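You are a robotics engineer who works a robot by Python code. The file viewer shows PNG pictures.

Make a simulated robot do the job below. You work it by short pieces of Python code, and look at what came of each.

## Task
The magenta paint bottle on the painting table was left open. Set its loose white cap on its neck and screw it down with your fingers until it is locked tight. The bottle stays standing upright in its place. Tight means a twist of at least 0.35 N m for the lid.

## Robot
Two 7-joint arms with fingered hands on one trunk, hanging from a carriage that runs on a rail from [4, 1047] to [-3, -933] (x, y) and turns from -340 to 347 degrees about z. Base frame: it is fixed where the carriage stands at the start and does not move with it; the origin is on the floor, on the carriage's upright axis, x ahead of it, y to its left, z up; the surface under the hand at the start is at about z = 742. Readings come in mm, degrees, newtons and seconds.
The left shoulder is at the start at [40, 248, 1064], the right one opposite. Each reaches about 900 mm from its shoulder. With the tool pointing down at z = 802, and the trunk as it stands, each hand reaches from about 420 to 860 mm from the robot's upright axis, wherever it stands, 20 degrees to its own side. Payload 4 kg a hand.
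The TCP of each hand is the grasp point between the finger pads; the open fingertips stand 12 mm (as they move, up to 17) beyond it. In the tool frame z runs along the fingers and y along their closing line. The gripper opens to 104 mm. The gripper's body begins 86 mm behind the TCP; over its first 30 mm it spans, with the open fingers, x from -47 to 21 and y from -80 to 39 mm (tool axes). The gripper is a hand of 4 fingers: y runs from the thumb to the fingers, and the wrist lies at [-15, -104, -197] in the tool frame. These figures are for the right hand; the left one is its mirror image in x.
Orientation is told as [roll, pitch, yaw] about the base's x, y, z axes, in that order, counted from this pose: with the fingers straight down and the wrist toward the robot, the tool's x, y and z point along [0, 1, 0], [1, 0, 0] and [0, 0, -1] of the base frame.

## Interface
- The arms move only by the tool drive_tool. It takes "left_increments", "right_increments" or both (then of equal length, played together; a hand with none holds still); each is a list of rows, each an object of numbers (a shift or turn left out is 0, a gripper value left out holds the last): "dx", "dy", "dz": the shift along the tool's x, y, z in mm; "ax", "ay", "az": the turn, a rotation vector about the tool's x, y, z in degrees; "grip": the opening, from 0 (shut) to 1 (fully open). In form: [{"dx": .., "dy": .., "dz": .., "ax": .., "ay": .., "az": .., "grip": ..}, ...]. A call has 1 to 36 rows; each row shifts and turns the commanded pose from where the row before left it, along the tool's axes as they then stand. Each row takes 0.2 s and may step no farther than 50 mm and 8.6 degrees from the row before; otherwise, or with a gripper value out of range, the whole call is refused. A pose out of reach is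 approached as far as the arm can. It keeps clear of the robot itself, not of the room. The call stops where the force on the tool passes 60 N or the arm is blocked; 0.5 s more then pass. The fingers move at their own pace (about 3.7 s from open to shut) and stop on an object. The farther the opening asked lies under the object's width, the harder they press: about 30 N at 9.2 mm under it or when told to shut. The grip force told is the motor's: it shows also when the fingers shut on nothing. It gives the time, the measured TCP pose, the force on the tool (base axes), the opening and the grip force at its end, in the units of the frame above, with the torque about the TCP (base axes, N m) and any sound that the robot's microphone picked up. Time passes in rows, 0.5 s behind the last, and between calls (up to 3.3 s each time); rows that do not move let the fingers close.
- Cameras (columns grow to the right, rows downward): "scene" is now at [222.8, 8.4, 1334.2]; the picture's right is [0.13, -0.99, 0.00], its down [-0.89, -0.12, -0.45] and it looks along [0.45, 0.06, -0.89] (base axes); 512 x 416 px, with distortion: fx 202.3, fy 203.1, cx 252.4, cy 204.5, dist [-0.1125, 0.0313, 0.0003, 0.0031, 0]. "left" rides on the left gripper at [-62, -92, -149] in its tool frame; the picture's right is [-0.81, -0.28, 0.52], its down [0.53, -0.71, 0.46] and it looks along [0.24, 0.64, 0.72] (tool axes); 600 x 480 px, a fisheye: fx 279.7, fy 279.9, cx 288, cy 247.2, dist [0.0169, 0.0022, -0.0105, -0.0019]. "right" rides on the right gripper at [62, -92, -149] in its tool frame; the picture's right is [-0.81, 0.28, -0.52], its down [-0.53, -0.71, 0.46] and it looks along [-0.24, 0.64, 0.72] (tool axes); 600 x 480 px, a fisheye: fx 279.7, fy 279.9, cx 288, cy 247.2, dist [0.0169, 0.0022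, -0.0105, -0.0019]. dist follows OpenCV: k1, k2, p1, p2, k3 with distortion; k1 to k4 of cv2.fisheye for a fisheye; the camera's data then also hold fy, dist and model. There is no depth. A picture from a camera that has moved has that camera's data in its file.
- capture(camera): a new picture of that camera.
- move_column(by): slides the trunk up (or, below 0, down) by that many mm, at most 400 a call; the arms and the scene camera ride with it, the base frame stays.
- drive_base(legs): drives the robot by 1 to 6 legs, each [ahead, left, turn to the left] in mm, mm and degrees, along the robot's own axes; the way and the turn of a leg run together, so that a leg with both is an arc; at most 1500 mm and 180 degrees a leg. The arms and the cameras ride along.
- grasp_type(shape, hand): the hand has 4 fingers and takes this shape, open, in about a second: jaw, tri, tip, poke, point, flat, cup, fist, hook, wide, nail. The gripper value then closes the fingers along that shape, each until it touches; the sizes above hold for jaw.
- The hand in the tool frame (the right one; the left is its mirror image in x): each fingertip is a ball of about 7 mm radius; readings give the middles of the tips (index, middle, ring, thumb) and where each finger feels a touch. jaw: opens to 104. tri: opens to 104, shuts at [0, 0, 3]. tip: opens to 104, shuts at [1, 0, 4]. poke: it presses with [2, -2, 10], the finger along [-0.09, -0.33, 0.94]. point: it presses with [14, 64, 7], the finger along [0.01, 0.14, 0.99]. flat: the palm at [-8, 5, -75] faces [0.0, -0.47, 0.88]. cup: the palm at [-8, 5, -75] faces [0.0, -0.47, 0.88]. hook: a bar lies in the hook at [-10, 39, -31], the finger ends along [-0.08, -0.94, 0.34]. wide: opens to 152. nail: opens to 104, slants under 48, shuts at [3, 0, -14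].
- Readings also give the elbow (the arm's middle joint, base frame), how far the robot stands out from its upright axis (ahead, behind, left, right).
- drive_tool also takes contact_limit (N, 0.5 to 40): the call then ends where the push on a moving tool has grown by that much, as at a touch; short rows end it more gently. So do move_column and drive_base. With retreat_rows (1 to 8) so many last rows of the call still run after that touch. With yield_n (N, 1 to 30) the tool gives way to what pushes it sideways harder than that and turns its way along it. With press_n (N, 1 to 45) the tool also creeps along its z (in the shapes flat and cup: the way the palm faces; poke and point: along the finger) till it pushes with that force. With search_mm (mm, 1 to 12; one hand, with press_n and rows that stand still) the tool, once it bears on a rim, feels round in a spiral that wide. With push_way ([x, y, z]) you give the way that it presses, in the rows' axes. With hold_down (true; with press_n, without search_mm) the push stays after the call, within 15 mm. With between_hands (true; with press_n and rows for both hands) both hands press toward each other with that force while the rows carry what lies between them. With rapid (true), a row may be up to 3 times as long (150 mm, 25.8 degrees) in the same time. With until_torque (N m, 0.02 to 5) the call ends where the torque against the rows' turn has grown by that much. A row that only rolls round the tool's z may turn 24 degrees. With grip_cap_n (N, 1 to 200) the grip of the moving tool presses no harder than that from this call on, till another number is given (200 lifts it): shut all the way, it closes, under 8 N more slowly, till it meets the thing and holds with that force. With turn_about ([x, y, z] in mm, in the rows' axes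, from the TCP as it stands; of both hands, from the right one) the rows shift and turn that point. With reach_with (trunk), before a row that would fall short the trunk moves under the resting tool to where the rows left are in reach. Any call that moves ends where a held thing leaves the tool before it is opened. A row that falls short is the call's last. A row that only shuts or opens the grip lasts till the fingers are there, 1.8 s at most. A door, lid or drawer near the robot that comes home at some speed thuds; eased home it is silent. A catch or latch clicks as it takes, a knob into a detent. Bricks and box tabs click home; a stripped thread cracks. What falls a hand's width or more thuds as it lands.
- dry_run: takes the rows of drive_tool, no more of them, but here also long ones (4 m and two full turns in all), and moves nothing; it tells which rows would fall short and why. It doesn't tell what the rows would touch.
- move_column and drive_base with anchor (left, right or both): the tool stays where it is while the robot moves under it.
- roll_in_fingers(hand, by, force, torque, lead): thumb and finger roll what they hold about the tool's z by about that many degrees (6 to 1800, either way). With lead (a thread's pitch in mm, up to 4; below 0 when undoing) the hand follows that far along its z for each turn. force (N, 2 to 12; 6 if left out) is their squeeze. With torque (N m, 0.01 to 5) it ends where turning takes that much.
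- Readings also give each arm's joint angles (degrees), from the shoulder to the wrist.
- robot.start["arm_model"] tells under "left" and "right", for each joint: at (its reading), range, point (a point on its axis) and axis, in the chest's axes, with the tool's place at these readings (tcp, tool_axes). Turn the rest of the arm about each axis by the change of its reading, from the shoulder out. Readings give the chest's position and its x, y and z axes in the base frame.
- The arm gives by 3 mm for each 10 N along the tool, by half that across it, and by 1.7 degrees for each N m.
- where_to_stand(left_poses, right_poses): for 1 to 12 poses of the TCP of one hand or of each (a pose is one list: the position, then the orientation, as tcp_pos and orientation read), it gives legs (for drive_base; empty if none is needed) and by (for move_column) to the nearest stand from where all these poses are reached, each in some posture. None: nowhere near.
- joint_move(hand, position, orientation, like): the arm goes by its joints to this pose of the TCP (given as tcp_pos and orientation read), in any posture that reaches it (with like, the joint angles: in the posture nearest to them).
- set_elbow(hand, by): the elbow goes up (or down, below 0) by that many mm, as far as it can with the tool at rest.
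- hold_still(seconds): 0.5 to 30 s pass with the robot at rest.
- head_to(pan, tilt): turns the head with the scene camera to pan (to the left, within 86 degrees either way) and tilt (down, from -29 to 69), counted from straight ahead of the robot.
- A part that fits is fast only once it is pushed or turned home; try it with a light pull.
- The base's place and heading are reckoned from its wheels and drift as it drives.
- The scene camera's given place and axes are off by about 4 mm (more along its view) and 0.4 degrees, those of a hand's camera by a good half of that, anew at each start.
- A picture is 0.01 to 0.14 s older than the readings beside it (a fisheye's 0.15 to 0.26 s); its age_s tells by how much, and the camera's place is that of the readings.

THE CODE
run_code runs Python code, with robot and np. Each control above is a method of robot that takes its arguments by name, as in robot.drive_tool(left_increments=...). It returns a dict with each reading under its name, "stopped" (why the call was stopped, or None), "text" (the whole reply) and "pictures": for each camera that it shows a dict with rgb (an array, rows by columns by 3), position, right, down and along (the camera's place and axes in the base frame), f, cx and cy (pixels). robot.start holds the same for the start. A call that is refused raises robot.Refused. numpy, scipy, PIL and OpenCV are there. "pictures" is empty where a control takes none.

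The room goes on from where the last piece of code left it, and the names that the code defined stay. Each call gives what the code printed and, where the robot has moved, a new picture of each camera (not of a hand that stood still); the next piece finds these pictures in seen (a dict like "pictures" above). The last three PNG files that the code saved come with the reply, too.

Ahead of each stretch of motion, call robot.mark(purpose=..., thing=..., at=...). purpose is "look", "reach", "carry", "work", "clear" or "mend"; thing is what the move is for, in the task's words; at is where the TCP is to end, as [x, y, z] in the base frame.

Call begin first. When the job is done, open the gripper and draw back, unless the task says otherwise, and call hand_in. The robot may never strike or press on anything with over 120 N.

Request:
begin()

```text
The code runs in /workdir/runs/start0.
clock: 0.0
left_tcp_pos: [494.6, 343.1, 1088.2]
left_orientation: [0.1, -0.1, 0.1]
left_force: [1.1, -0.4, 0.3]
left_moment: [-0.01, 0.02, 0.01]
left_width: 103.7
left_grip_force: 0.0
left_shape: jaw
left_fingertips: [[-6.2, 57.8, 2.3], [11.0, 58.3, 3.8], [28.3, 60.5, -0.7], [0.0, -59.1, 1.9]]
left_joint angles: [63.7, 52.1, -16.2, 112.3, 62.4, -115.2, 30.4]
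left_elbow: [240.2, 502.0, 1000.2]
right_tcp_pos: [497.4, -183.4, 1070.0]
right_orientation: [-0.1, 0.0, 0.0]
right_force: [-0.2, -0.4, -0.3]
right_moment: [-0.04, 0.03, -0.02]
right_width: 103.8
right_grip_force: 0.0
right_shape: jaw
right_fingertips: [[6.7, 57.9, 2.3], [-10.8, 59.2, 4.0], [-27.3, 58.6, -0.1], [-0.6, -58.4, 1.8]]
right_joint angles: [86.0, 46.4, -51.0, 116.2, -112.1, 107.2, -123.1]
right_elbow: [283.7, -469.5, 1067.9]
trunk travel left (down, up): [-346.0, 417.0]
robot x, y, heading: [0.1, -0.9, 0.1]
stands out: [574.0, 94.0, 581.0, 546.0]
chest position: [0.4, 0.8, 1065.0]
chest axes: [[1.0, 0.0, 0.0], [0.0, 1.0, 0.0], [0.0, 0.0, 1.0]]
head pan, tilt: [7.7, 63.3]
at 0 s; pictures: scene, right, left
```

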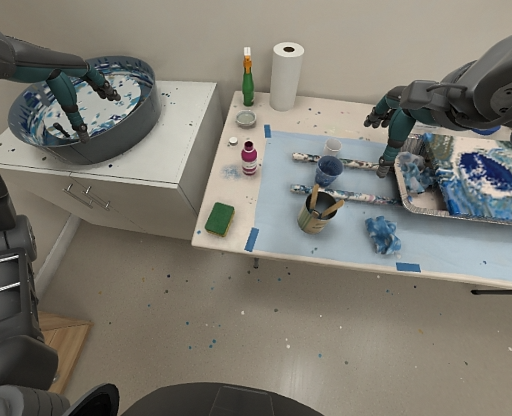

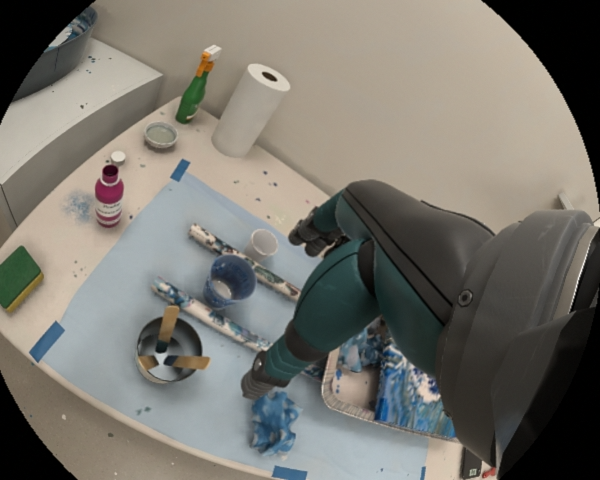

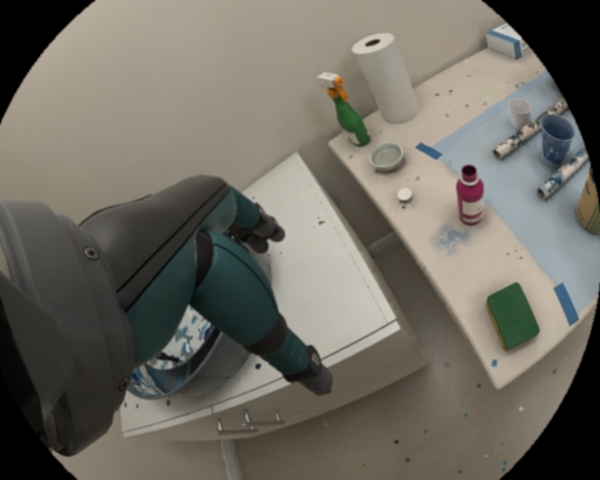

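```python
import cv2, json
from PIL import Image
S=robot.start
print(S.keys())
for k,p in S['pictures'].items():
    print(k,{a:(b if a!='rgb' else b.shape) for a,b in p.items()})
print(S['arm_model'])
def crop(p,box,s,name):
    im=Image.fromarray(p['rgb']).crop(box); im=im.resize((im.width*s,im.height*s),Image.BICUBIC); im.save(name)
P=S['pictures']
crop(P['scene'],(210,120,280,190),12,'a.png')
crop(P['right'],(70,135,160,240),9,'b.png')
crop(P['left'],(385,145,505,245),8,'c.png')
```

```text
dict_keys(['stopped', 'text', 'clock', 'left_tcp_pos', 'left_orientation', 'left_force', 'left_moment', 'left_width', 'left_grip_force', 'left_shape', 'left_fingertips', 'left_joint angles', 'left_elbow', 'right_tcp_pos', 'right_orientation', 'right_force', 'right_moment', 'right_width', 'right_grip_force', 'right_shape', 'right_fingertips', 'right_joint angles', 'right_elbow', 'trunk travel left (down, up)', 'robot x, y, heading', 'stands out', 'chest position', 'chest axes', 'head pan, tilt', 'pictures', 'arm_model'])
scene {'position': array([ 222.8,    8.4, 1334.2]), 'right': array([ 0.1335, -0.991 ,  0.    ]), 'down': array([-0.8851, -0.1193, -0.4499]), 'along': array([ 0.4458,  0.0601, -0.8931]), 'f': 202.3, 'cx': 252.4, 'cy': 204.5, 'fy': 203.1, 'dist': array([-0.1125,  0.0313,  0.0003,  0.0031,  0.    ]), 'model': 'radial', 'age_s': 0.05, 'rgb': (416, 512, 3)}
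right {'position': array([ 406.4, -121.2, 1219.7]), 'right': array([ 0.2754, -0.8104,  0.5171]), 'down': array([-0.7129, -0.533 , -0.4558]), 'along': array([ 0.645 , -0.2431, -0.7245]), 'f': 279.7, 'cx': 288.0, 'cy': 247.2, 'fy': 279.9, 'dist': array([ 0.0169,  0.0022, -0.0105, -0.0019]), 'model': 'fisheye', 'age_s': 0.195, 'rgb': (480, 600, 3)}
left {'position': array([ 403.1,  282.6, 1236.7]), 'right': array([-0.2756, -0.8108, -0.5165]), 'down': array([-0.7141,  0.5324, -0.4547]), 'along': array([ 0.6436,  0.2435, -0.7256]), 'f': 279.7, 'cx': 288.0, 'cy': 247.2, 'fy': 279.9, 'dist': array([ 0.0169,  0.0022, -0.0105, -0.0019]), 'model': 'fisheye', 'age_s': 0.233, 'rgb': (480, 600, 3)}
{'left': {'at': [63.66, 52.08, -16.21, 112.34, 62.42, -115.16, 30.44], 'range': [[-66.0, 170.0], [-23.0, 147.0], [-147.0, 147.0], [2.0, 144.0], [-164.0, 164.0], [-115.0, 115.0], [-172.0, 172.0]], 'point': [[40.0, 176.5, 0.0], [40.0, 248.3, 0.0], [93.6, 325.1, -26.5], [237.9, 499.0, -65.0], [302.1, 467.8, 27.2], [389.9, 358.2, 220.6], [423.0, 358.2, 176.7]], 'axis': [[0.0, -1.0, 0.0], [0.4437, 0.0, 0.8962], [-0.5507, -0.7889, 0.2726], [0.555, -0.5901, -0.5863], [-0.3673, 0.4586, -0.8092], [-0.4046, -0.8621, -0.305], [-0.6018, 0.0, 0.7986]], 'slides': [False, False, False, False, False, False, False], 'tcp': [494.4, 343.2, 23.4], 'tool_axes': [[0.0, 1.0, 0.0], [1.0, 0.0, 0.0], [0.0, 0.0, -1.0]]}, 'right': {'at': [85.98, 46.35, -50.97, 116.16, -112.12, 107.16, -123.12], 'range': [[-66.0, 170.0], [-23.0, 147.0], [-147.0, 147.0], [2.0, 144.0], [-164.0, 164.0], [-115.0, 115.0], [-172.0, 172.0]], 'point': [[40.0, -176.5, 0.0], [40.0, -248.3, 0.0], [107.0, -318.7, -4.7], [282.0, -466.6, 2.4], [336.2, -389.3, 70.9], [393.4, -198.0, 202.3], [426.5, -198.0, 158.4]], 'axis': [[0.0, -1.0, 0.0], [-0.0702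, 0.0, -0.9975], [0.6885, -0.7236, -0.0484], [-0.4, -0.4346, 0.8069], [0.2394, 0.8003, 0.5498], [-0.669, 0.5464, -0.504], [0.6018, 0.0001, -0.7987]], 'slides': [False, False, False, False, False, False, False], 'tcp': [497.8, -183.0, 5.1], 'tool_axes': [[-0.0001, 1.0, 0.0], [1.0, 0.0001, -0.0001], [-0.0001, 0.0, -1.0]]}}
at 0 s; pictures: a.png, b.png, c.png
```

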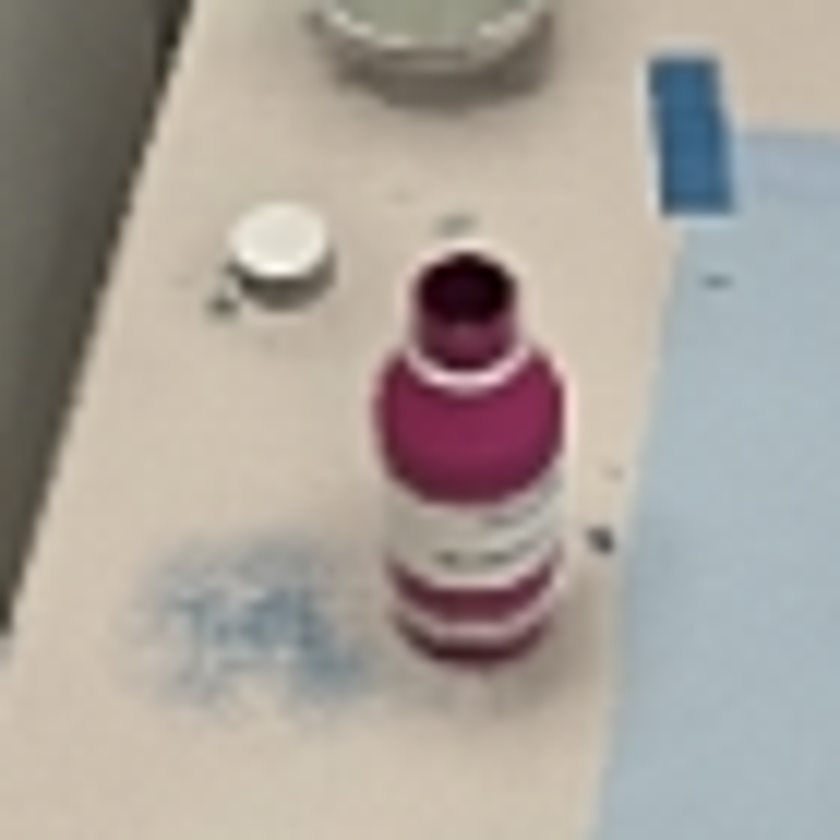

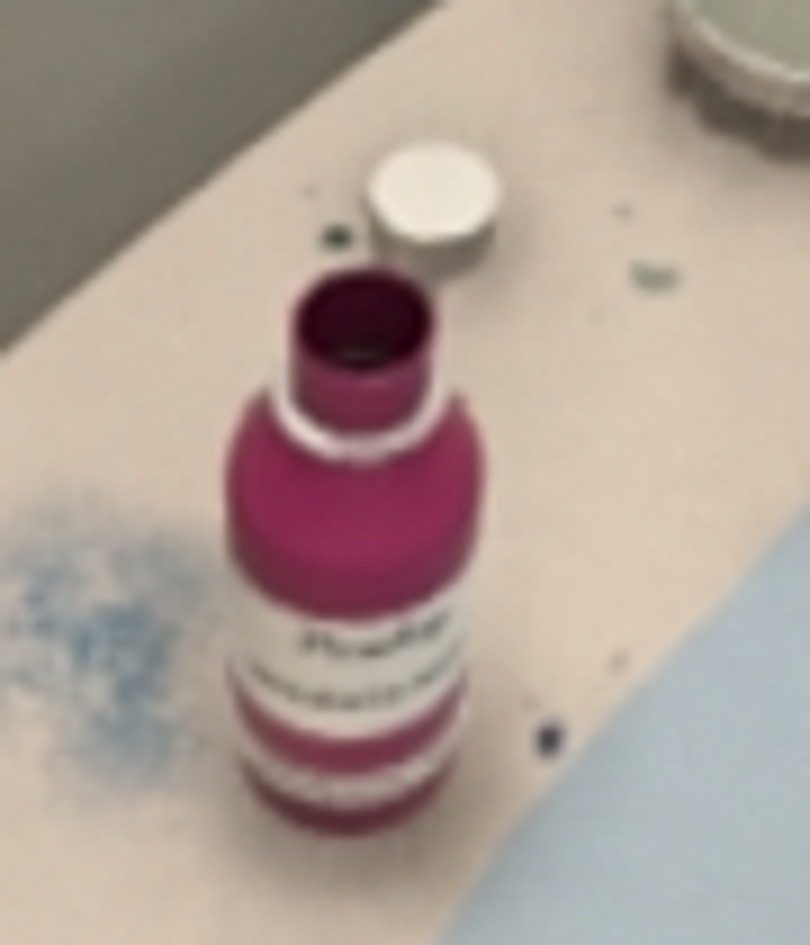

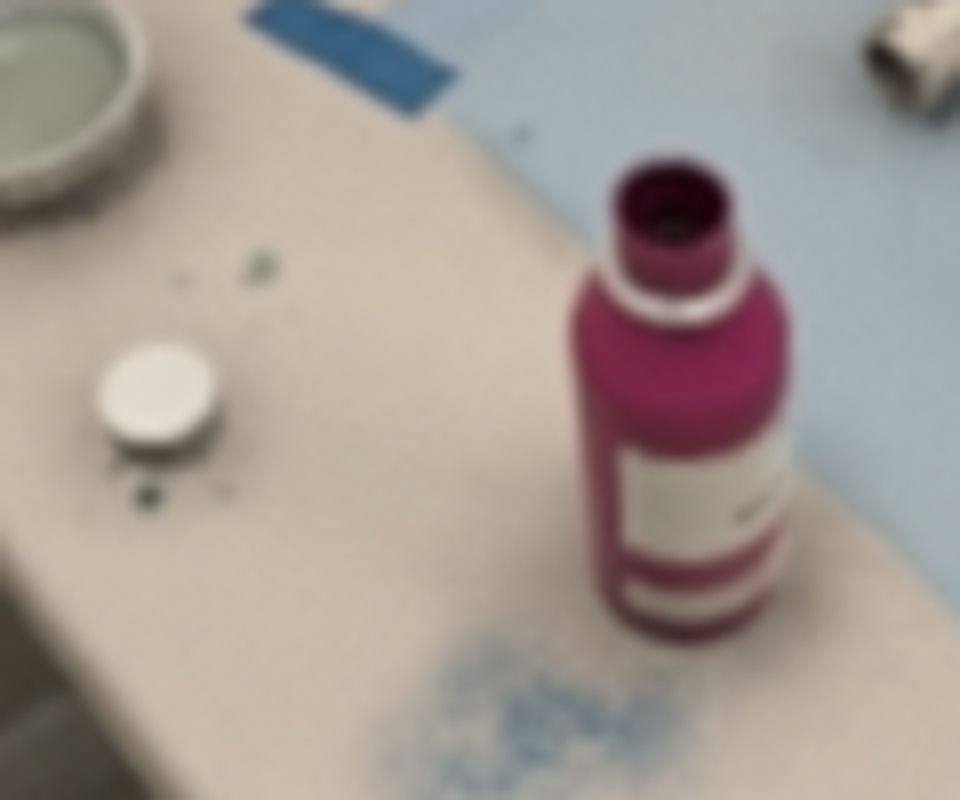

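```python
from scipy.spatial.transform import Rotation as Rot
from scipy.optimize import least_squares
np.set_printoptions(precision=2,suppress=True,linewidth=150)
def K(p): return np.array([[p['f'],0,p['cx']],[0,p['fy'],p['cy']],[0,0,1.]])
def CR(p): return np.stack([p['right'],p['down'],p['along']],1)
def ray(p,uv):
    a=np.array(uv,float).reshape(1,1,2)
    if p['model']=='fisheye': n=cv2.fisheye.undistortPoints(a,K(p),np.array(p['dist'],float)[:4])
    else: n=cv2.undistortPointsIter(a,K(p),np.array(p['dist'],float),None,None,(3,100,1e-9))
    d=CR(p)@np.array([*n.ravel(),1]); return d/np.linalg.norm(d)
def proj(p,X):
    X=np.atleast_2d(np.array(X,float)); c=(X-p['position'])@CR(p)
    if p['model']=='fisheye':
        r=np.hypot(c[:,0],c[:,1]); th=np.arctan2(r,c[:,2]); k=p['dist']
        td=th*(1+k[0]*th**2+k[1]*th**4+k[2]*th**6+k[3]*th**8)
        return np.stack([p['cx']+p['f']*td*c[:,0]/r,p['cy']+p['fy']*td*c[:,1]/r],1)
    return cv2.projectPoints(c,np.zeros(3),np.zeros(3),K(p),np.array(p['dist'],float))[0].reshape(-1,2)
def tri(obs):
    A=np.zeros((3,3));b=np.zeros(3)
    for p,uv in obs:
        d=ray(p,uv);M=np.eye(3)-np.outer(d,d);A+=M;b+=M@p['position']
    X=np.linalg.solve(A,b)
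    return X,[np.linalg.norm(np.cross(X-p['position'],ray(p,uv))) for p,uv in obs]
def onz(p,uv,z):
    d=ray(p,uv);return p['position']+d*(z-p['position'][2])/d[2]
def cp(box,s,u,v): return (box[0]+u/s-0.5,box[1]+v/s-0.5)
sa=lambda u,v:(P['scene'],cp((210,120),12,u,v))
rb=lambda u,v:(P['right'],cp((70,135),9,u,v))
lc=lambda u,v:(P['left'],cp((385,145),8,u,v))
print('neck',tri([sa(465,290),rb(363,320),lc(672,203)]))
print('cap top',tri([sa(279,240),rb(435,190),lc(157,394)]))
print('dot',tri([sa(223,303),rb(336,238),lc(148,496)]))
print('dot2',tri([sa(457,223),rb(655,277),lc(262,267)]))
print('dot3',tri([sa(600,540),rb(549,740)]))
```

```text
neck (array([650.24,  76.67, 874.62]), [np.float64(3.9332945564900226), np.float64(4.363369804987435), np.float64(0.9057798082504156)])
cap top (array([773.82, 157.33, 757.33]), [np.float64(4.078379179166352), np.float64(3.9559324381507524), np.float64(0.4507150468238786)])
dot (array([757.55, 174.22, 742.72]), [np.float64(4.480067048387474), np.float64(4.8504810335583635), np.float64(0.5580649098820958)])
dot2 (array([801.35, 104.51, 743.44]), [np.float64(4.261159465729358), np.float64(4.403157151306949), np.float64(0.2114787804827005)])
dot3 (array([679.52,  41.97, 740.87]), [np.float64(4.52250112519171), np.float64(4.522501125191328)])
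at 0 s; pictures: none, as the robot has not moved
```

```python
def wid(f,a,b,X):
    p,u=f(*a);_,v=f(*b)
    ang=np.arccos(ray(p,u)@ray(p,v));return ang*np.linalg.norm(np.array(X)-p['position'])
N=[650,77,875];C=[774,157,757]
print('neck',wid(sa,(412,290),(518,290),N),wid(rb,(290,320),(437,320),N),wid(lc,(611,205),(733,200),N))
print('cap',wid(sa,(229,240),(331,240),C),wid(rb,(368,190),(502,190),C),wid(lc,(96,404),(219,384),C))
B=[650,77,825]
print('body',wid(sa,(374,415),(567,412),B),wid(rb,(225,480),(487,480),B),wid(lc,(570,335),(792,335),B))
print('ring',wid(rb,(270,390),(452,390),[650,77,850]),wid(lc,(598,262),(752,260),[650,77,850]))
print('base front',onz(*sa(472,668),742),onz(*rb(340,838),742),onz(*lc(688,645),742))
for k in P:
    Image.fromarray(P[k]['rgb']).resize((P[k]['rgb'].shape[1]*3,P[k]['rgb'].shape[0]*3),Image.BICUBIC).save(k+'.png')
```

```text
neck 26.64021844939379 26.478013778378696 25.717893777094673
cap 32.6976627506507 33.66272759230946 34.06923047897526
body 51.89089239824759 51.28109722645456 50.591523947092604
ring 34.1747740766172 33.73159010586274
base front [631.64  76.32 742.  ] [627.1   59.74 742.  ] [632.94  89.09 742.  ]
at 0 s; pictures: scene.png, right.png, left.png
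```

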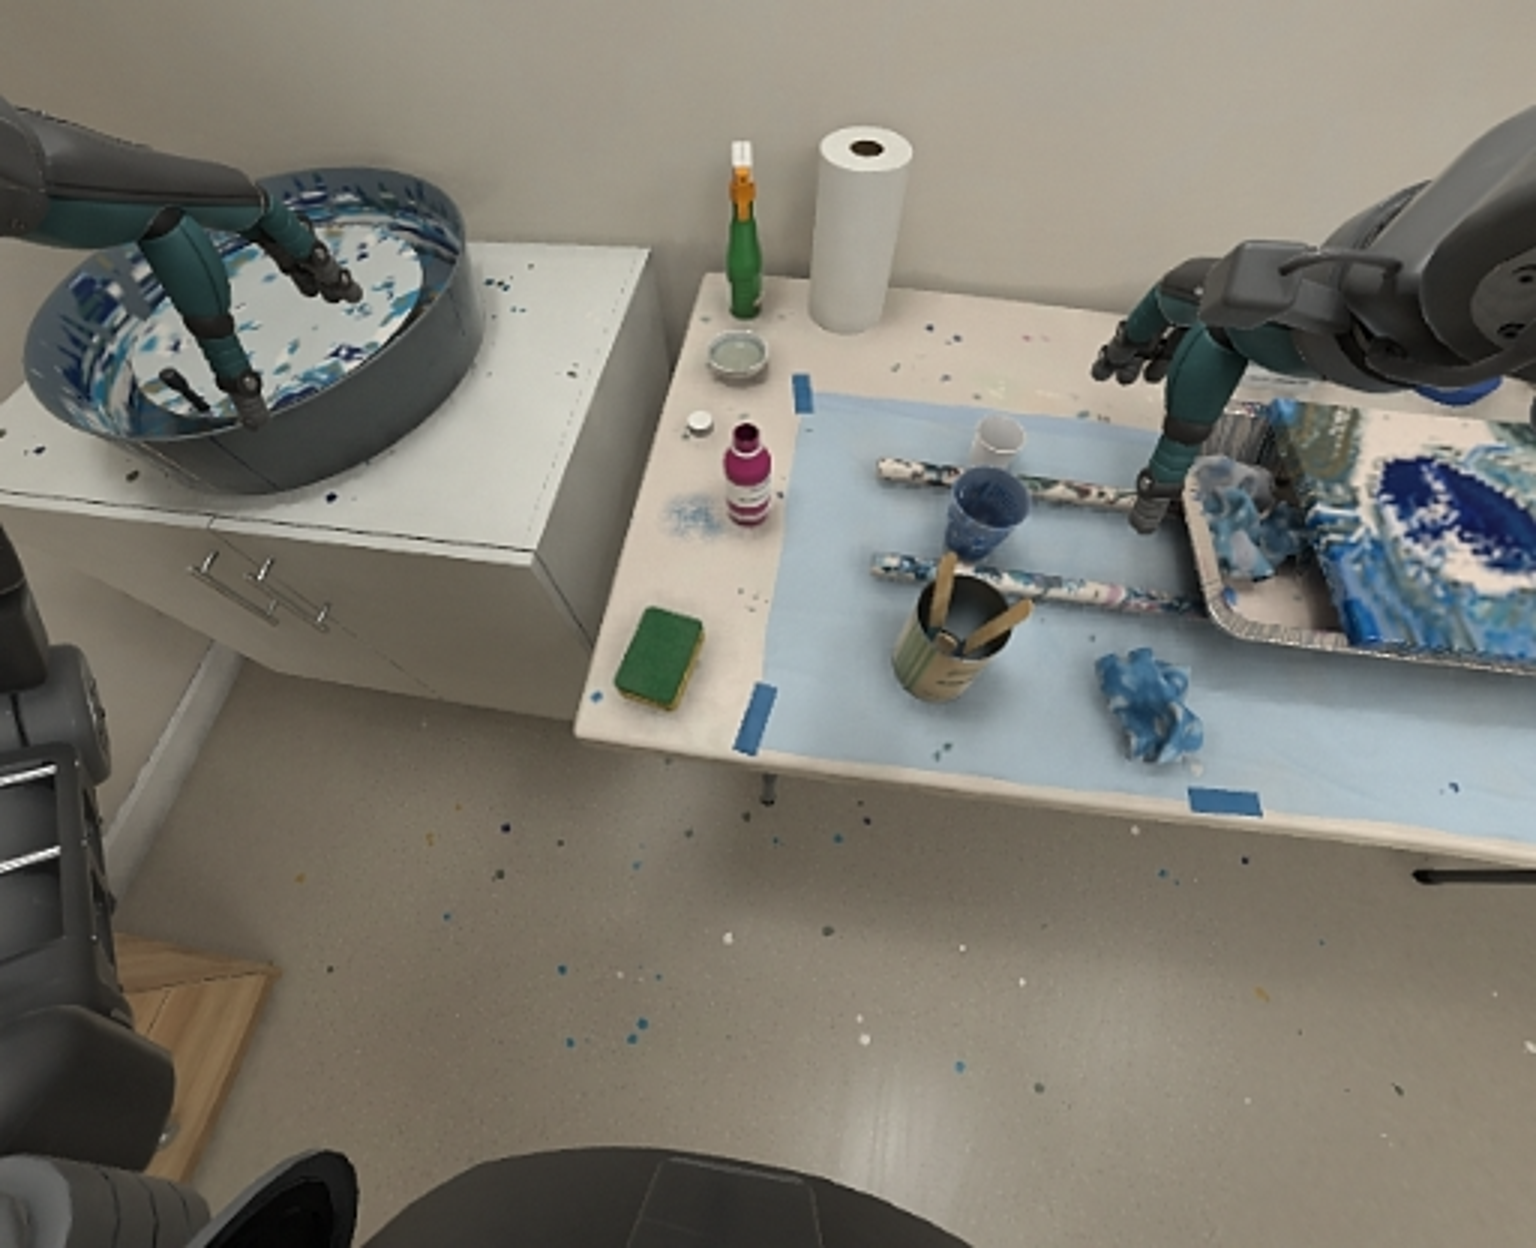

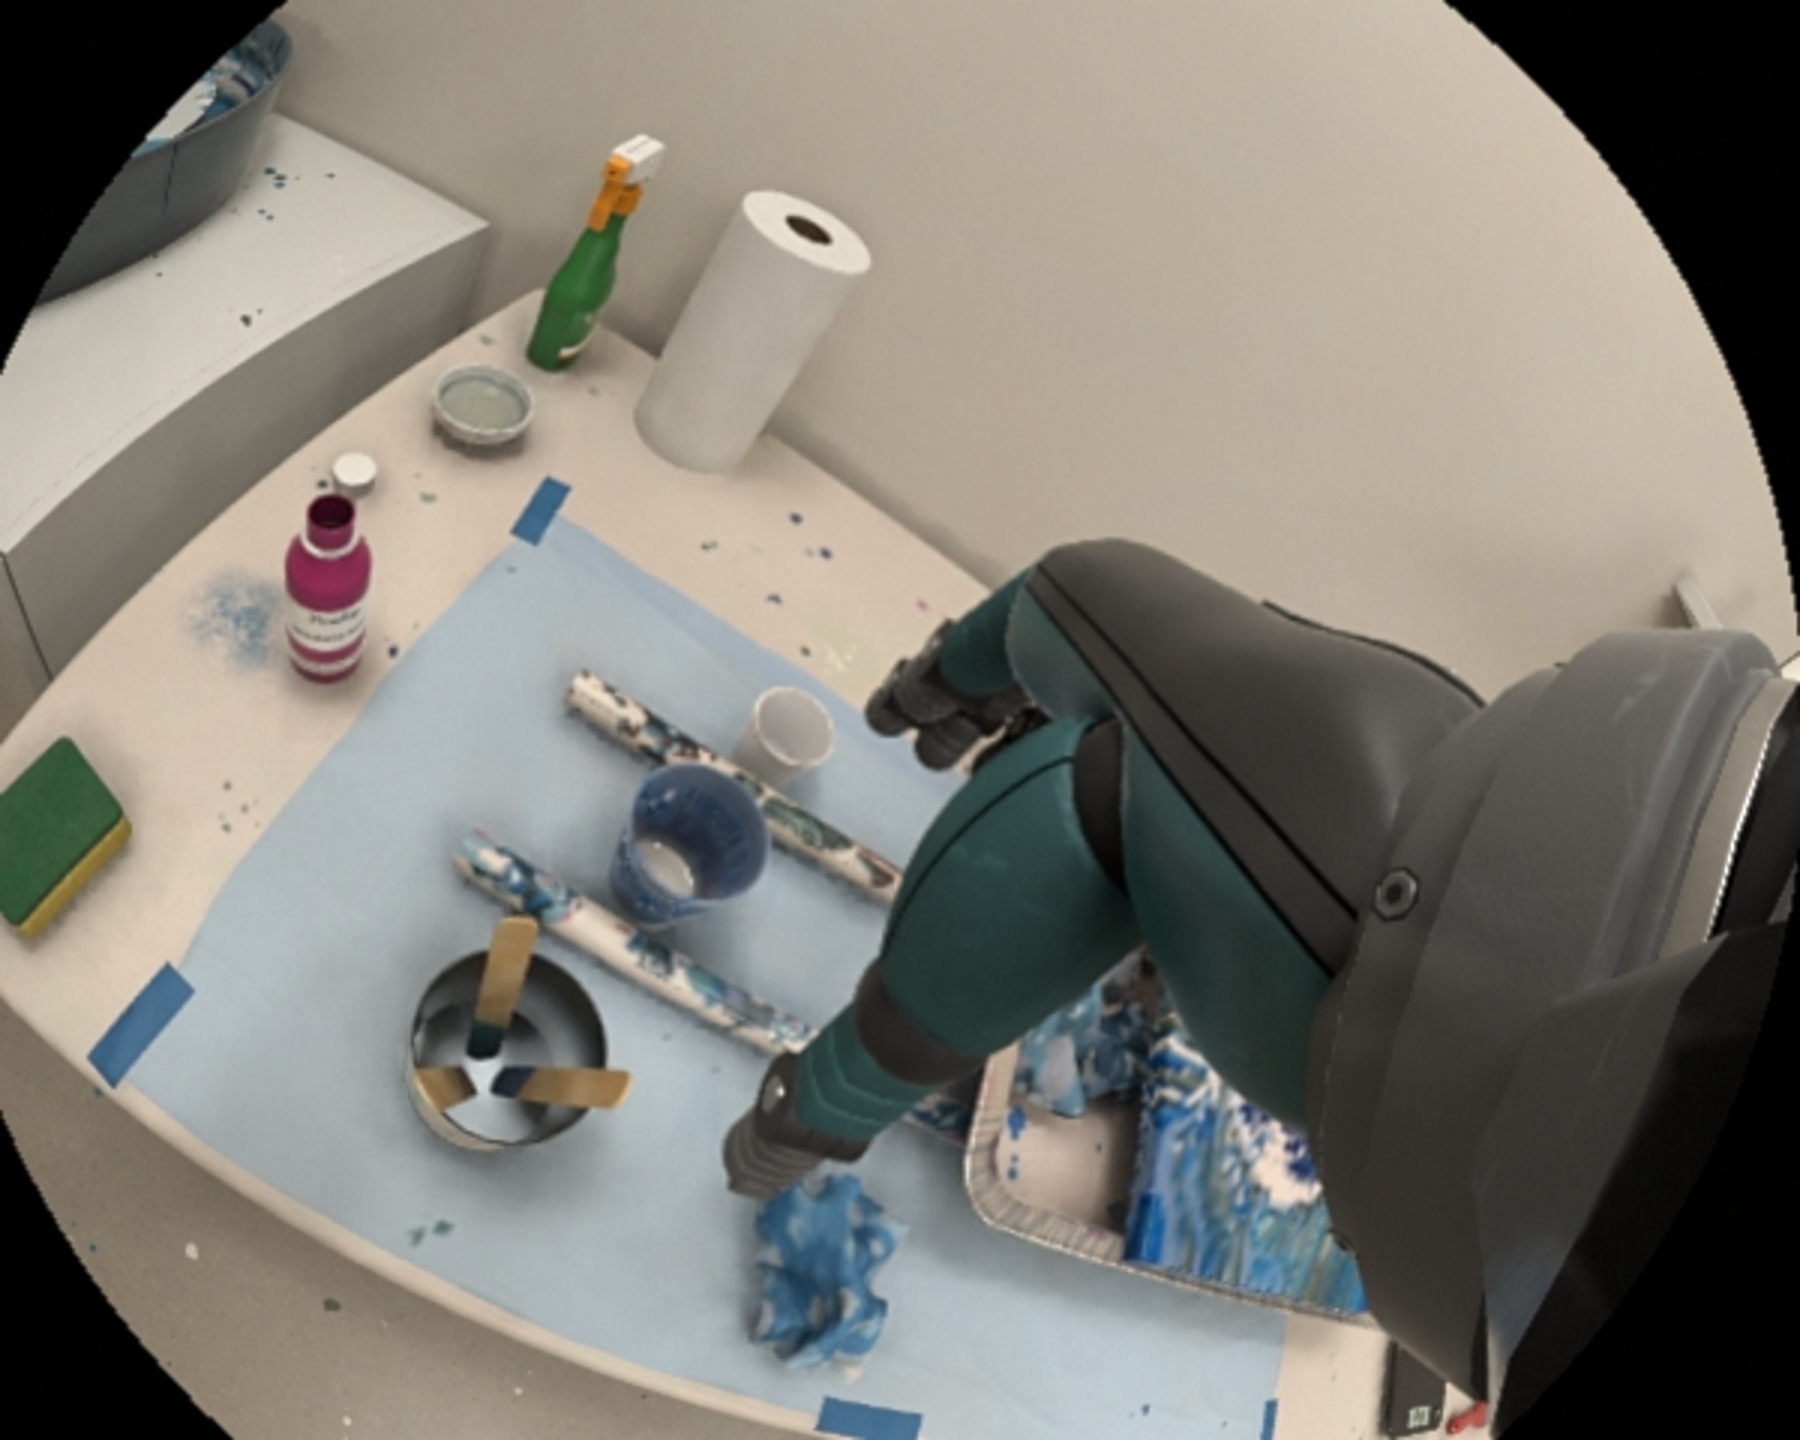

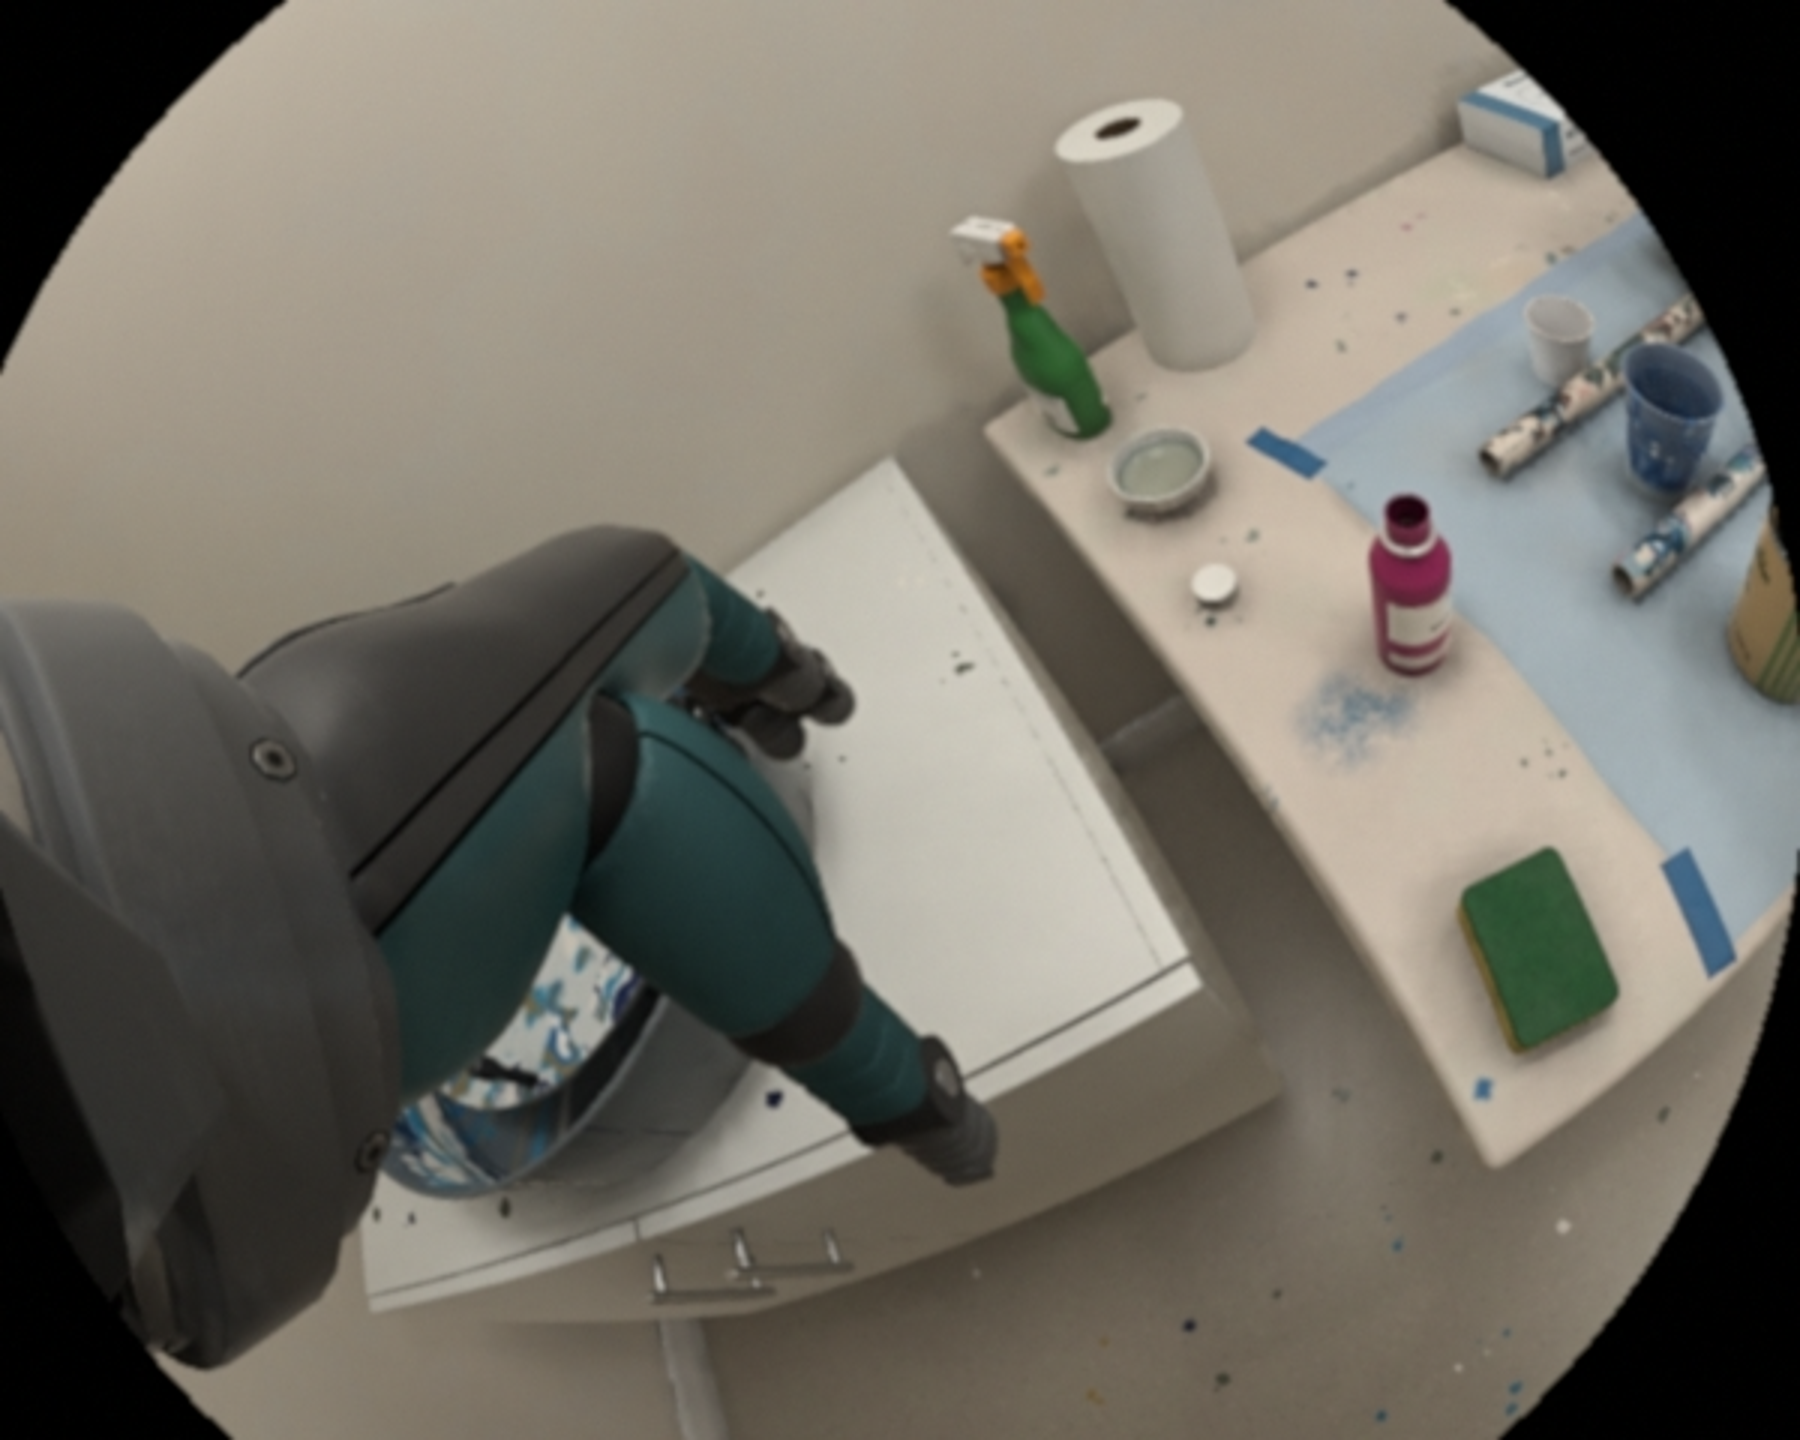

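```python
s3=lambda u,v:(P['scene'],(u/3-.5,v/3-.5))
r3=lambda u,v:(P['right'],(u/3-.5,v/3-.5))
l3=lambda u,v:(P['left'],(u/3-.5,v/3-.5))
pts={
'roll top':[s3(866,148),r3(808,230),l3(1118,128)],
'spray top':[s3(741,150),r3(640,150),l3(982,228)],
'dish':[s3(738,353),r3(483,402),l3(1160,467)],
'cab far corner':[s3(651,249),r3(489,224),l3(892,456)],
'cab near corner':[s3(531,564),l3(1201,986)],
'cab dot':[s3(572,374),r3(246,320),l3(963,667)],
'table corner':[s3(577,735),l3(1494,1165)],
'blue cup':[s3(990,501),r3(699,832),l3(1672,383)],
'white cup':[s3(999,436),r3(793,727),l3(1559,318)],
'stick1':[s3(950,555),r3(517,920)],
'stick2':[s3(1029,606),r3(628,1088)],
'can':[s3(965,614),r3(510,1047)],
'pipe1':[s3(880,467),r3(574,690),l3(1491,462)],
'pipe2':[s3(874,564),r3(460,850),l3(1624,580)],
'sponge':[s3(660,655),l3(1540,945)],
'tape1':[s3(803,394),r3(541,511),l3(1286,452)],
'tape2':[s3(756,718),r3(140,1024),l3(1698,912)],
'dotA':[s3(930,328),r3(796,518),l3(1312,284)],
'dotB':[s3(955,343),r3(826,553),l3(1351,274)],
'bluedot':[s3(597,696),l3(1483,1088)],
}
for k,v in pts.items():
    X,e=tri(v);print(k,X,np.array(e))
print('tub', onz(*s3(484,330),870),onz(*s3(470,250),1000),onz(*s3(250,492),870))
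```

```text
roll top [1039.93  -12.05  970.72] [4.55 4.04 0.93]
spray top [1025.07  137.25  962.69] [7.28 5.74 1.82]
dish [892.9  126.57 767.44] [4.3  4.06 0.28]
cab far corner [1127.17  305.31  763.91] [4.63 3.92 0.72]
cab near corner [533.27 307.22 767.41] [1.43 1.43]
cab dot [833.19 346.61 762.4 ] [4.1  4.59 0.73]
table corner [360.13 211.89 742.45] [0.13 0.13]
blue cup [ 633.49 -179.5   836.21] [2.17 3.19 2.48]
white cup [ 762.95 -209.66  798.36] [2.77 4.28 2.31]
stick1 [ 519.22 -119.66  894.59] [2.91 2.91]
stick2 [ 481.44 -188.53  890.36] [3.34 3.34]
can [ 478.78 -141.31  866.72] [3.89 3.89]
pipe1 [723.26 -74.04 758.3 ] [5.63 6.12 0.73]
pipe2 [585.85 -72.19 759.7 ] [3.08 4.95 1.93]
sponge [445.11 138.22 774.18] [0.45 0.45]
tape1 [852.67  31.74 743.12] [3.99 4.86 1.02]
tape2 [400.53  32.5  742.15] [3.82 4.23 0.71]
dotA [1018.11 -140.69  743.45] [3.99 4.02 0.08]
dotB [1002.01 -180.3   739.82] [2.43 2.49 2.19]
bluedot [400.78 199.09 750.42] [0.03 0.03]
tub [787.85 417.6  870.  ] [ 744.95  363.72 1000.  ] [525.76 588.85 870.  ]
at 0 s; pictures: none, as the robot has not moved
```

```python
R0=np.array([[0,1,0],[1,0,0],[0,0,-1.]]).T
def o2R(o): return Rot.from_euler('xyz',o,degrees=True).as_matrix()@R0
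def R2o(R): return Rot.from_matrix(R@R0.T).as_euler('xyz',degrees=True)
def Rdown(yaw): return o2R([0,0,yaw])
def Rside(hand,head,tilt):
    h,t=np.radians([head,tilt]); z=np.array([np.cos(h)*np.cos(t),np.sin(h)*np.cos(t),-np.sin(t)])
    y=np.array([np.sin(h),-np.cos(h),0])*(1 if hand=='right' else -1)
    return np.stack([np.cross(y,z),y,z],1)
def pose(r,h): return np.array(r[h+'_tcp_pos'],float),o2R(r[h+'_orientation'])
def inc(p0,Ra,p1,Rb,g=None):
    d=Ra.T@(np.array(p1)-p0);a=Rot.from_matrix(Ra.T@Rb).as_rotvec(degrees=True)
    row=dict(zip(['dx','dy','dz','ax','ay','az'],map(float,[*d,*a])))
    if g is not None: row['grip']=float(g)
    return row
AM=S['arm_model']
def fk(h,q,chest=(0,0,1065),CA=np.eye(3)):
    m=AM[h];R=np.eye(3);t=np.zeros(3);pts=[]
    for i in range(7):
        p=np.array(m['point'][i]);a=np.array(m['axis'][i]);a/=np.linalg.norm(a)
        pts.append(R@p+t)
        Ri=Rot.from_rotvec(a*np.radians(q[i]-m['at'][i])).as_matrix()
        t=R@(p-Ri@p)+t;R=R@Ri
    return CA@(R@np.array(m['tcp'])+t)+chest,CA@R@np.array(m['tool_axes']).T,np.array(pts)@CA.T+chest
def ik(h,p,R,q0,chest=(0,0,1065),CA=np.eye(3)):
    rg=np.array(AM[h]['range'])
    def f(q):
        a,b,_=fk(h,q,chest,CA);return np.r_[a-p,Rot.from_matrix(b.T@R).as_rotvec()*300,(q-q0)*0.02]
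    s=least_squares(f,np.clip(q0,rg[:,0]+.01,rg[:,1]-.01),bounds=(rg[:,0],rg[:,1]));return s.x,np.abs(s.fun[:6]).max()
def simline(h,p0,Ra,p1,Rb,q,n=12,**k):
    rv=Rot.from_matrix(Ra.T@Rb).as_rotvec();q=np.array(q,float);w=0
    for s in np.linspace(0,1,n+1)[1:]:
        q,e=ik(h,p0+(np.array(p1)-p0)*s,Ra@Rot.from_rotvec(rv*s).as_matrix(),q,**k);w=max(w,e)
    pts=fk(h,q,**k)[2];return q,w,pts[3],pts[5]
pl,Rl=pose(S,'left');pr,Rr=pose(S,'right')
for yaw in (0,-15,-30,-45):
    print('L',yaw,simline('left',pl,Rl,[774,157,760],Rdown(yaw),S['left_joint angles']))
    print(robot.dry_run(left_increments=[inc(pl,Rl,[774,157,760],Rdown(yaw))])['text'])
for hd,t in ((20,25),(35,25),(50,25),(35,35)):
    print('R',hd,t,simline('right',pr,Rr,[650,77,803],Rside('right',hd,t),S['right_joint angles']))
    d=robot.dry_run(right_increments=[inc(pr,Rr,[650,77,803],Rside('right',hd,t))]);print(d)
```

```text
L 0 (array([ 63.05,  11.14, -45.53,  47.7 ,  29.28, -62.78,  25.86]), np.float64(0.004034781581367497), array([337.34, 289.48, 937.99]), array([669.49, 172.  , 957.2 ]))
every row is in reach
left fingertips at the last pose, as now bent (base frame): [[831.0, 150.0, 756.0], [832.0, 167.0, 755.0], [833.0, 184.0, 759.0], [714.0, 156.0, 758.0]]
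L -15 (array([ 63.3 ,  11.79, -42.65,  45.13,  39.72, -59.48,   4.78]), np.float64(0.0048157568689930486), array([337.73, 294.23, 940.56]), array([676.94, 198.53, 957.2 ]))
every row is in reach
left fingertips at the last pose, as now bent (base frame): [[827.0, 135.0, 756.0], [833.0, 151.0, 755.0], [838.0, 167.0, 759.0], [716.0, 171.0, 758.0]]
L -30 (array([ 65.73,  10.19, -39.28,  37.18,  50.82, -59.  , -19.09]), np.float64(0.00793807373963773), array([344.07, 286.54, 954.01]), array([690.99, 222.23, 957.2 ]))
every row is in reach
left fingertips at the last pose, as now bent (base frame): [[820.0, 122.0, 756.0], [829.0, 136.0, 755.0], [839.0, 150.0, 759.0], [722.0, 186.0, 757.0]]
L -45 (array([ 75.93,   2.77, -34.07,  11.46,  61.3 , -59.  , -50.13]), np.float64(0.404719368803967), array([ 361.39,  246.76, 1010.7 ]), array([710.11, 241.45, 957.22]))
every row is in reach
left fingertips at the last pose, as now bent (base frame): [[810.0, 111.0, 756.0], [822.0, 122.0, 755.0], [835.0, 133.0, 759.0], [731.0, 198.0, 757.0]]
R 20 25 (array([  79.59,   -2.06, -108.72,   75.7 , -164.  ,   92.39,    6.73]), np.float64(0.004420536172207588), array([ 356.11, -207.57,  996.9 ]), array([440.38, 111.8 , 872.74]))
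{'stopped': None, 'text': 'every row is in reach\nright fingertips at the last pose, as now bent (base frame): [[675.0, 25.0, 807.0], [670.0, 22.0, 791.0], [659.0, 19.0, 778.0], [632.0, 134.0, 802.0]]', 'every row is in reach': '', 'right fingertips at the last pose, as now bent (base frame)': [[675.0, 25.0, 807.0], [670.0, 22.0, 791.0], [659.0, 19.0, 778.0], [632.0, 134.0, 802.0]], 'pictures': {}}
R 35 25 (array([  87.9 ,    4.41, -117.92,   85.85, -164.  ,   78.09,   10.21]), np.float64(0.008700732296100749), array([ 364.85, -246.2 , 1038.7 ]), array([438.52,  56.37, 872.74]))
{'stopped': None, 'text': 'every row is in reach\nright fingertips at the last pose, as now bent (base frame): [[688.0, 33.0, 807.0], [683.0, 29.0, 791.0], [675.0, 23.0, 778.0], [618.0, 127.0, 802.0]]', 'every row is in reach': '', 'right fingertips at the last pose, as now bent (base frame)': [[688.0, 33.0, 807.0], [683.0, 29.0, 791.0], [675.0, 23.0, 778.0], [618.0, 127.0, 802.0]], 'pictures': {}}
R 50 25 (array([ 104.12,    0.46, -138.52,   90.91, -164.  ,   58.88,   27.81]), np.float64(0.03831873759444304), array([ 360.43, -230.56, 1121.87]), array([451.06,   2.34, 872.75]))
{'stopped': None, 'text': 'every row is in reach\nright fingertips at the last pose, as now bent (base frame): [[698.0, 45.0, 807.0], [695.0, 39.0, 791.0], [688.0, 31.0, 778.0], [606.0, 117.0, 802.0]]', 'every row is in reach': '', 'right fingertips at the last pose, as now bent (base frame)': [[698.0, 45.0, 807.0], [695.0, 39.0, 791.0], [688.0, 31.0, 778.0], [606.0, 117.0, 802.0]], 'pictures': {}}
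R 35 35 (array([  78.99,    7.84, -102.18,   84.77, -164.  ,   80.83,  -11.3 ]), np.float64(0.003921453564680093), array([ 358.3 , -262.78,  996.45]), array([450.74,  64.93, 903.81]))
{'stopped': None, 'text': 'every row is in reach\nright fingertips at the last pose, as now bent (base frame): [[688.0, 34.0, 806.0], [682.0, 28.0, 792.0], [671.0, 20.0, 780.0], [618.0, 127.0, 802.0]]', 'every row is in reach': '', 'right fingertips at the last pose, as now bent (base frame)': [[688.0, 34.0, 806.0], [682.0, 28.0, 792.0], [671.0, 20.0, 780.0], [618.0, 127.0, 802.0]], 'pictures': {}}
at 0 s; pictures: scene
```

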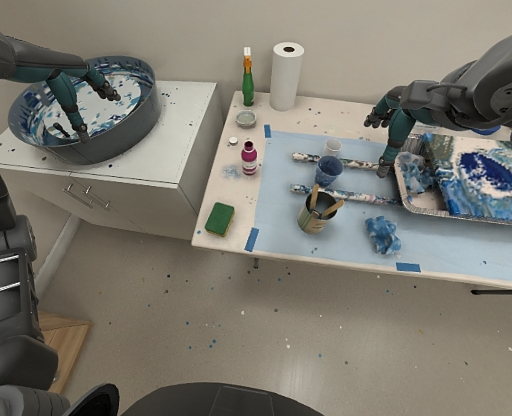

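```python
from math import comb
def ease(n):
    t=np.linspace(0,1,n+1)[1:];return 0.5-0.5*np.cos(np.pi*t)
def bez(ps,s):
    n=len(ps)-1;return sum(comb(n,i)*s**i*(1-s)**(n-i)*np.array(p,float) for i,p in enumerate(ps))
def path(p0,Ra,ctrl,Rb,n,g0=None,g1=None,rpow=1):
    rv=Rot.from_matrix(Ra.T@Rb).as_rotvec();rows=[];poses=[];p,R=np.array(p0,float),Ra
    for s in ease(n):
        pn=bez([p0]+list(ctrl),s);Rn=Ra@Rot.from_rotvec(rv*(1-(1-s)**rpow)).as_matrix()
        rows.append(inc(p,R,pn,Rn,None if g1 is None else (g1 if g0 is None else g0+(g1-g0)*s)));poses.append((pn,Rn));p,R=pn,Rn
    return rows,poses
def mx(rows): return max(np.linalg.norm([r['dx'],r['dy'],r['dz']]) for r in rows),max(np.linalg.norm([r['ax'],r['ay'],r['az']]) for r in rows)
RH=Rside('right',35,27); RC=Rdown(-30)
preR=np.array([651,77,803])-70*RH[:,2]
preL=np.array([774,157,815.])
rr,pR=path(pr,Rr,[[560,10,1050],preR],RH,24)
ll,pL=path(pl,Rl,[[765,190,1020],preL],RC,24,1,0.56)
print(preR,mx(rr),mx(ll))
print(robot.dry_run(left_increments=ll,right_increments=rr)['text'])
for h,ps in (('right',pR),('left',pL)):
    q=np.array(S[h+'_joint angles'])
    for i,(p,R) in enumerate(ps):
        q,e=ik(h,p,R,q);pts=fk(h,q)[2]
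        if i%3==2: print(h,p,q.round(),round(e,1),'elb',pts[3].round(),'wr',pts[5].round())
```

```text
[599.91  41.23 834.78] (np.float64(22.371579215218336), np.float64(5.338031701432784)) (np.float64(30.02209608780603), np.float64(1.964446069124107))
every row is in reach
left fingertips at the last pose, as now bent (base frame): [[820.0, 122.0, 812.0], [830.0, 136.0, 811.0], [839.0, 150.0, 815.0], [722.0, 186.0, 813.0]]
right fingertips at the last pose, as now bent (base frame): [[638.0, -2.0, 838.0], [633.0, -7.0, 823.0], [624.0, -13.0, 809.0], [568.0, 92.0, 834.0]]
right [ 502.13 -168.91 1068.19] [  86.   45.  -51.  116. -114.  106. -119.] 0.0 elb [ 288. -460. 1065.] wr [ 393. -188. 1263.]
right [ 515.25 -130.23 1059.96] [  84.   41.  -53.  117. -119.  104. -109.] 0.0 elb [ 302. -443. 1056.] wr [ 393. -159. 1245.]
right [ 533.88  -79.46 1039.06] [  80.   36.  -56.  118. -130.  101.  -93.] 0.0 elb [ 317. -418. 1035.] wr [ 392. -119. 1207.]
right [ 554.33  -30.54 1001.19] [  74.   31.  -61.  119. -146.   97.  -76.] 0.0 elb [ 326. -390. 1000.] wr [ 390.  -75. 1146.]
right [573.11   6.5  949.04] [  67.   26.  -67.  117. -164.   94.  -58.] 0.0 elb [ 325. -364.  956.] wr [ 388.  -35. 1067.]
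right [587.73  28.6  893.63] [  83.   24.  -95.  111. -164.   88.  -22.] 0.0 elb [ 346. -352. 1023.] wr [388.  -4. 989.]
right [596.84  38.61 850.88] [  89.   17. -110.  106. -164.   87.   -0.] 0.0 elb [ 359. -315. 1051.] wr [390.  16. 932.]
right [599.91  41.23 834.78] [  90.   14. -114.  103. -164.   86.    7.] 0.0 elb [ 362. -300. 1053.] wr [391.  22. 911.]
left [ 514.8   331.62 1082.81] [  65.   50.  -19.  110.   60. -113.   29.] 0.0 elb [250. 489. 999.] wr [ 410.  348. 1280.]
left [ 568.19  300.83 1065.29] [  68.   43.  -25.  102.   55. -108.   25.] 0.0 elb [277. 462. 997.] wr [ 465.  323. 1262.]
left [ 636.62  260.03 1033.07] [ 70.  35. -32.  89.  51. -99.  19.] 0.0 elb [307. 422. 996.] wr [ 536.  291. 1230.]
left [699.65 220.02 985.8 ] [ 71.  27. -36.  75.  48. -89.  11.] 0.0 elb [329. 380. 993.] wr [ 602.  261. 1183.]
left [743.54 188.81 928.52] [ 71.  20. -39.  61.  48. -79.   2.] 0.0 elb [343. 343. 989.] wr [ 651.  240. 1126.]
left [765.76 169.24 872.11] [ 71.  15. -40.  50.  49. -71.  -7.] 0.0 elb [348. 316. 982.] wr [ 678.  228. 1069.]
left [772.94 159.69 830.41] [ 69.  13. -40.  44.  51. -66. -13.] 0.0 elb [349. 301. 974.] wr [ 689.  223. 1028.]
left [774. 157. 815.] [ 69.  12. -40.  42.  51. -65. -16.] 0.0 elb [348. 296. 971.] wr [ 691.  222. 1012.]
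at 0 s; pictures: scene
```

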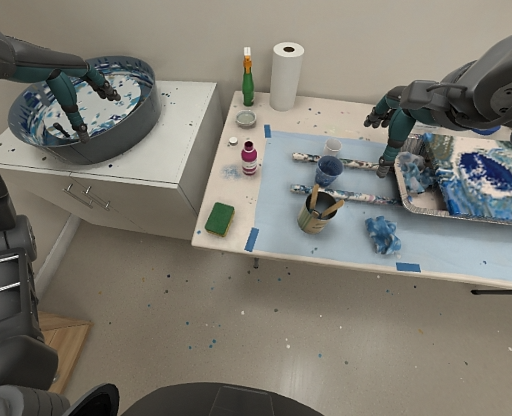

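```python
def brief(r,hs=('left','right')):
    print('stopped:',r['stopped'],'clock',r.get('clock'))
    for l in r['text'].split('\n'):
        if not any(l.startswith(x) for x in ('stands','chest axes','head pan','robot x','clock','trunk travel')) and not any(l.startswith(h) for h in ('left','right') if h not in hs): print(' ',l)
robot.mark(purpose='reach',thing='white cap (left hand) and magenta paint bottle (right hand)',at=preL.tolist())
r=robot.grasp_type(shape='tip',hand='left');brief(r,('left',))
r=robot.drive_tool(left_increments=ll,right_increments=rr);brief(r)
r1=r
```

```text
stopped: None clock 0.9
  left_tcp_pos: [494.6, 343.2, 1088.2]
  left_orientation: [0.1, -0.1, 0.1]
  left_force: [0.1, -1.0, -1.4]
  left_moment: [-0.02, 0.0, 0.02]
  left_width: 102.8
  left_grip_force: 0.1
  left_shape: tip
  left_fingertips: [[-0.6, 58.0, 2.2], [9.3, -3.2, -41.8], [24.9, -7.1, -51.0], [0.0, -59.1, 1.9]]
  left_joint angles: [63.7, 52.1, -16.2, 112.4, 62.4, -115.2, 30.5]
  left_elbow: [240.2, 502.0, 1000.2]
  chest position: [0.4, 0.8, 1065.0]
stopped: None clock 6.2
  left_tcp_pos: [772.6, 156.5, 815.3]
  left_orientation: [-0.2, 0.1, -29.9]
  left_force: [0.8, -0.1, -0.2]
  left_moment: [0.03, -0.03, 0.0]
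  left_width: 56.5
  left_grip_force: 0.2
  left_shape: tip
  left_fingertips: [[0.4, 35.8, 4.1], [8.5, -4.1, -47.9], [25.4, -6.2, -54.9], [-0.1, -36.5, 2.9]]
  left_joint angles: [71.6, 14.8, -49.4, 42.6, 59.4, -62.6, -13.0]
  left_elbow: [351.3, 306.7, 977.0]
  right_tcp_pos: [600.1, 42.4, 834.7]
  right_orientation: [63.0, 0.0, -55.2]
  right_force: [0.0, -0.1, 0.2]
  right_moment: [0.02, -0.01, -0.01]
  right_width: 103.8
  right_grip_force: 0.0
  right_shape: jaw
  right_fingertips: [[6.7, 57.9, 2.3], [-10.8, 59.2, 4.0], [-27.3, 58.6, -0.1], [-0.6, -58.4, 1.8]]
  right_joint angles: [91.9, 13.3, -115.2, 103.2, -162.4, 86.2, 7.8]
  right_elbow: [362.2, -296.5, 1057.0]
  left joints allow a turn about the tool's z of: [10.0, -80.0]
  right joints allow a turn about the tool's z of: [240.0, -30.0]
  chest position: [1.4, 0.5, 1060.0]
at 6 s; pictures: scene, right, left
```

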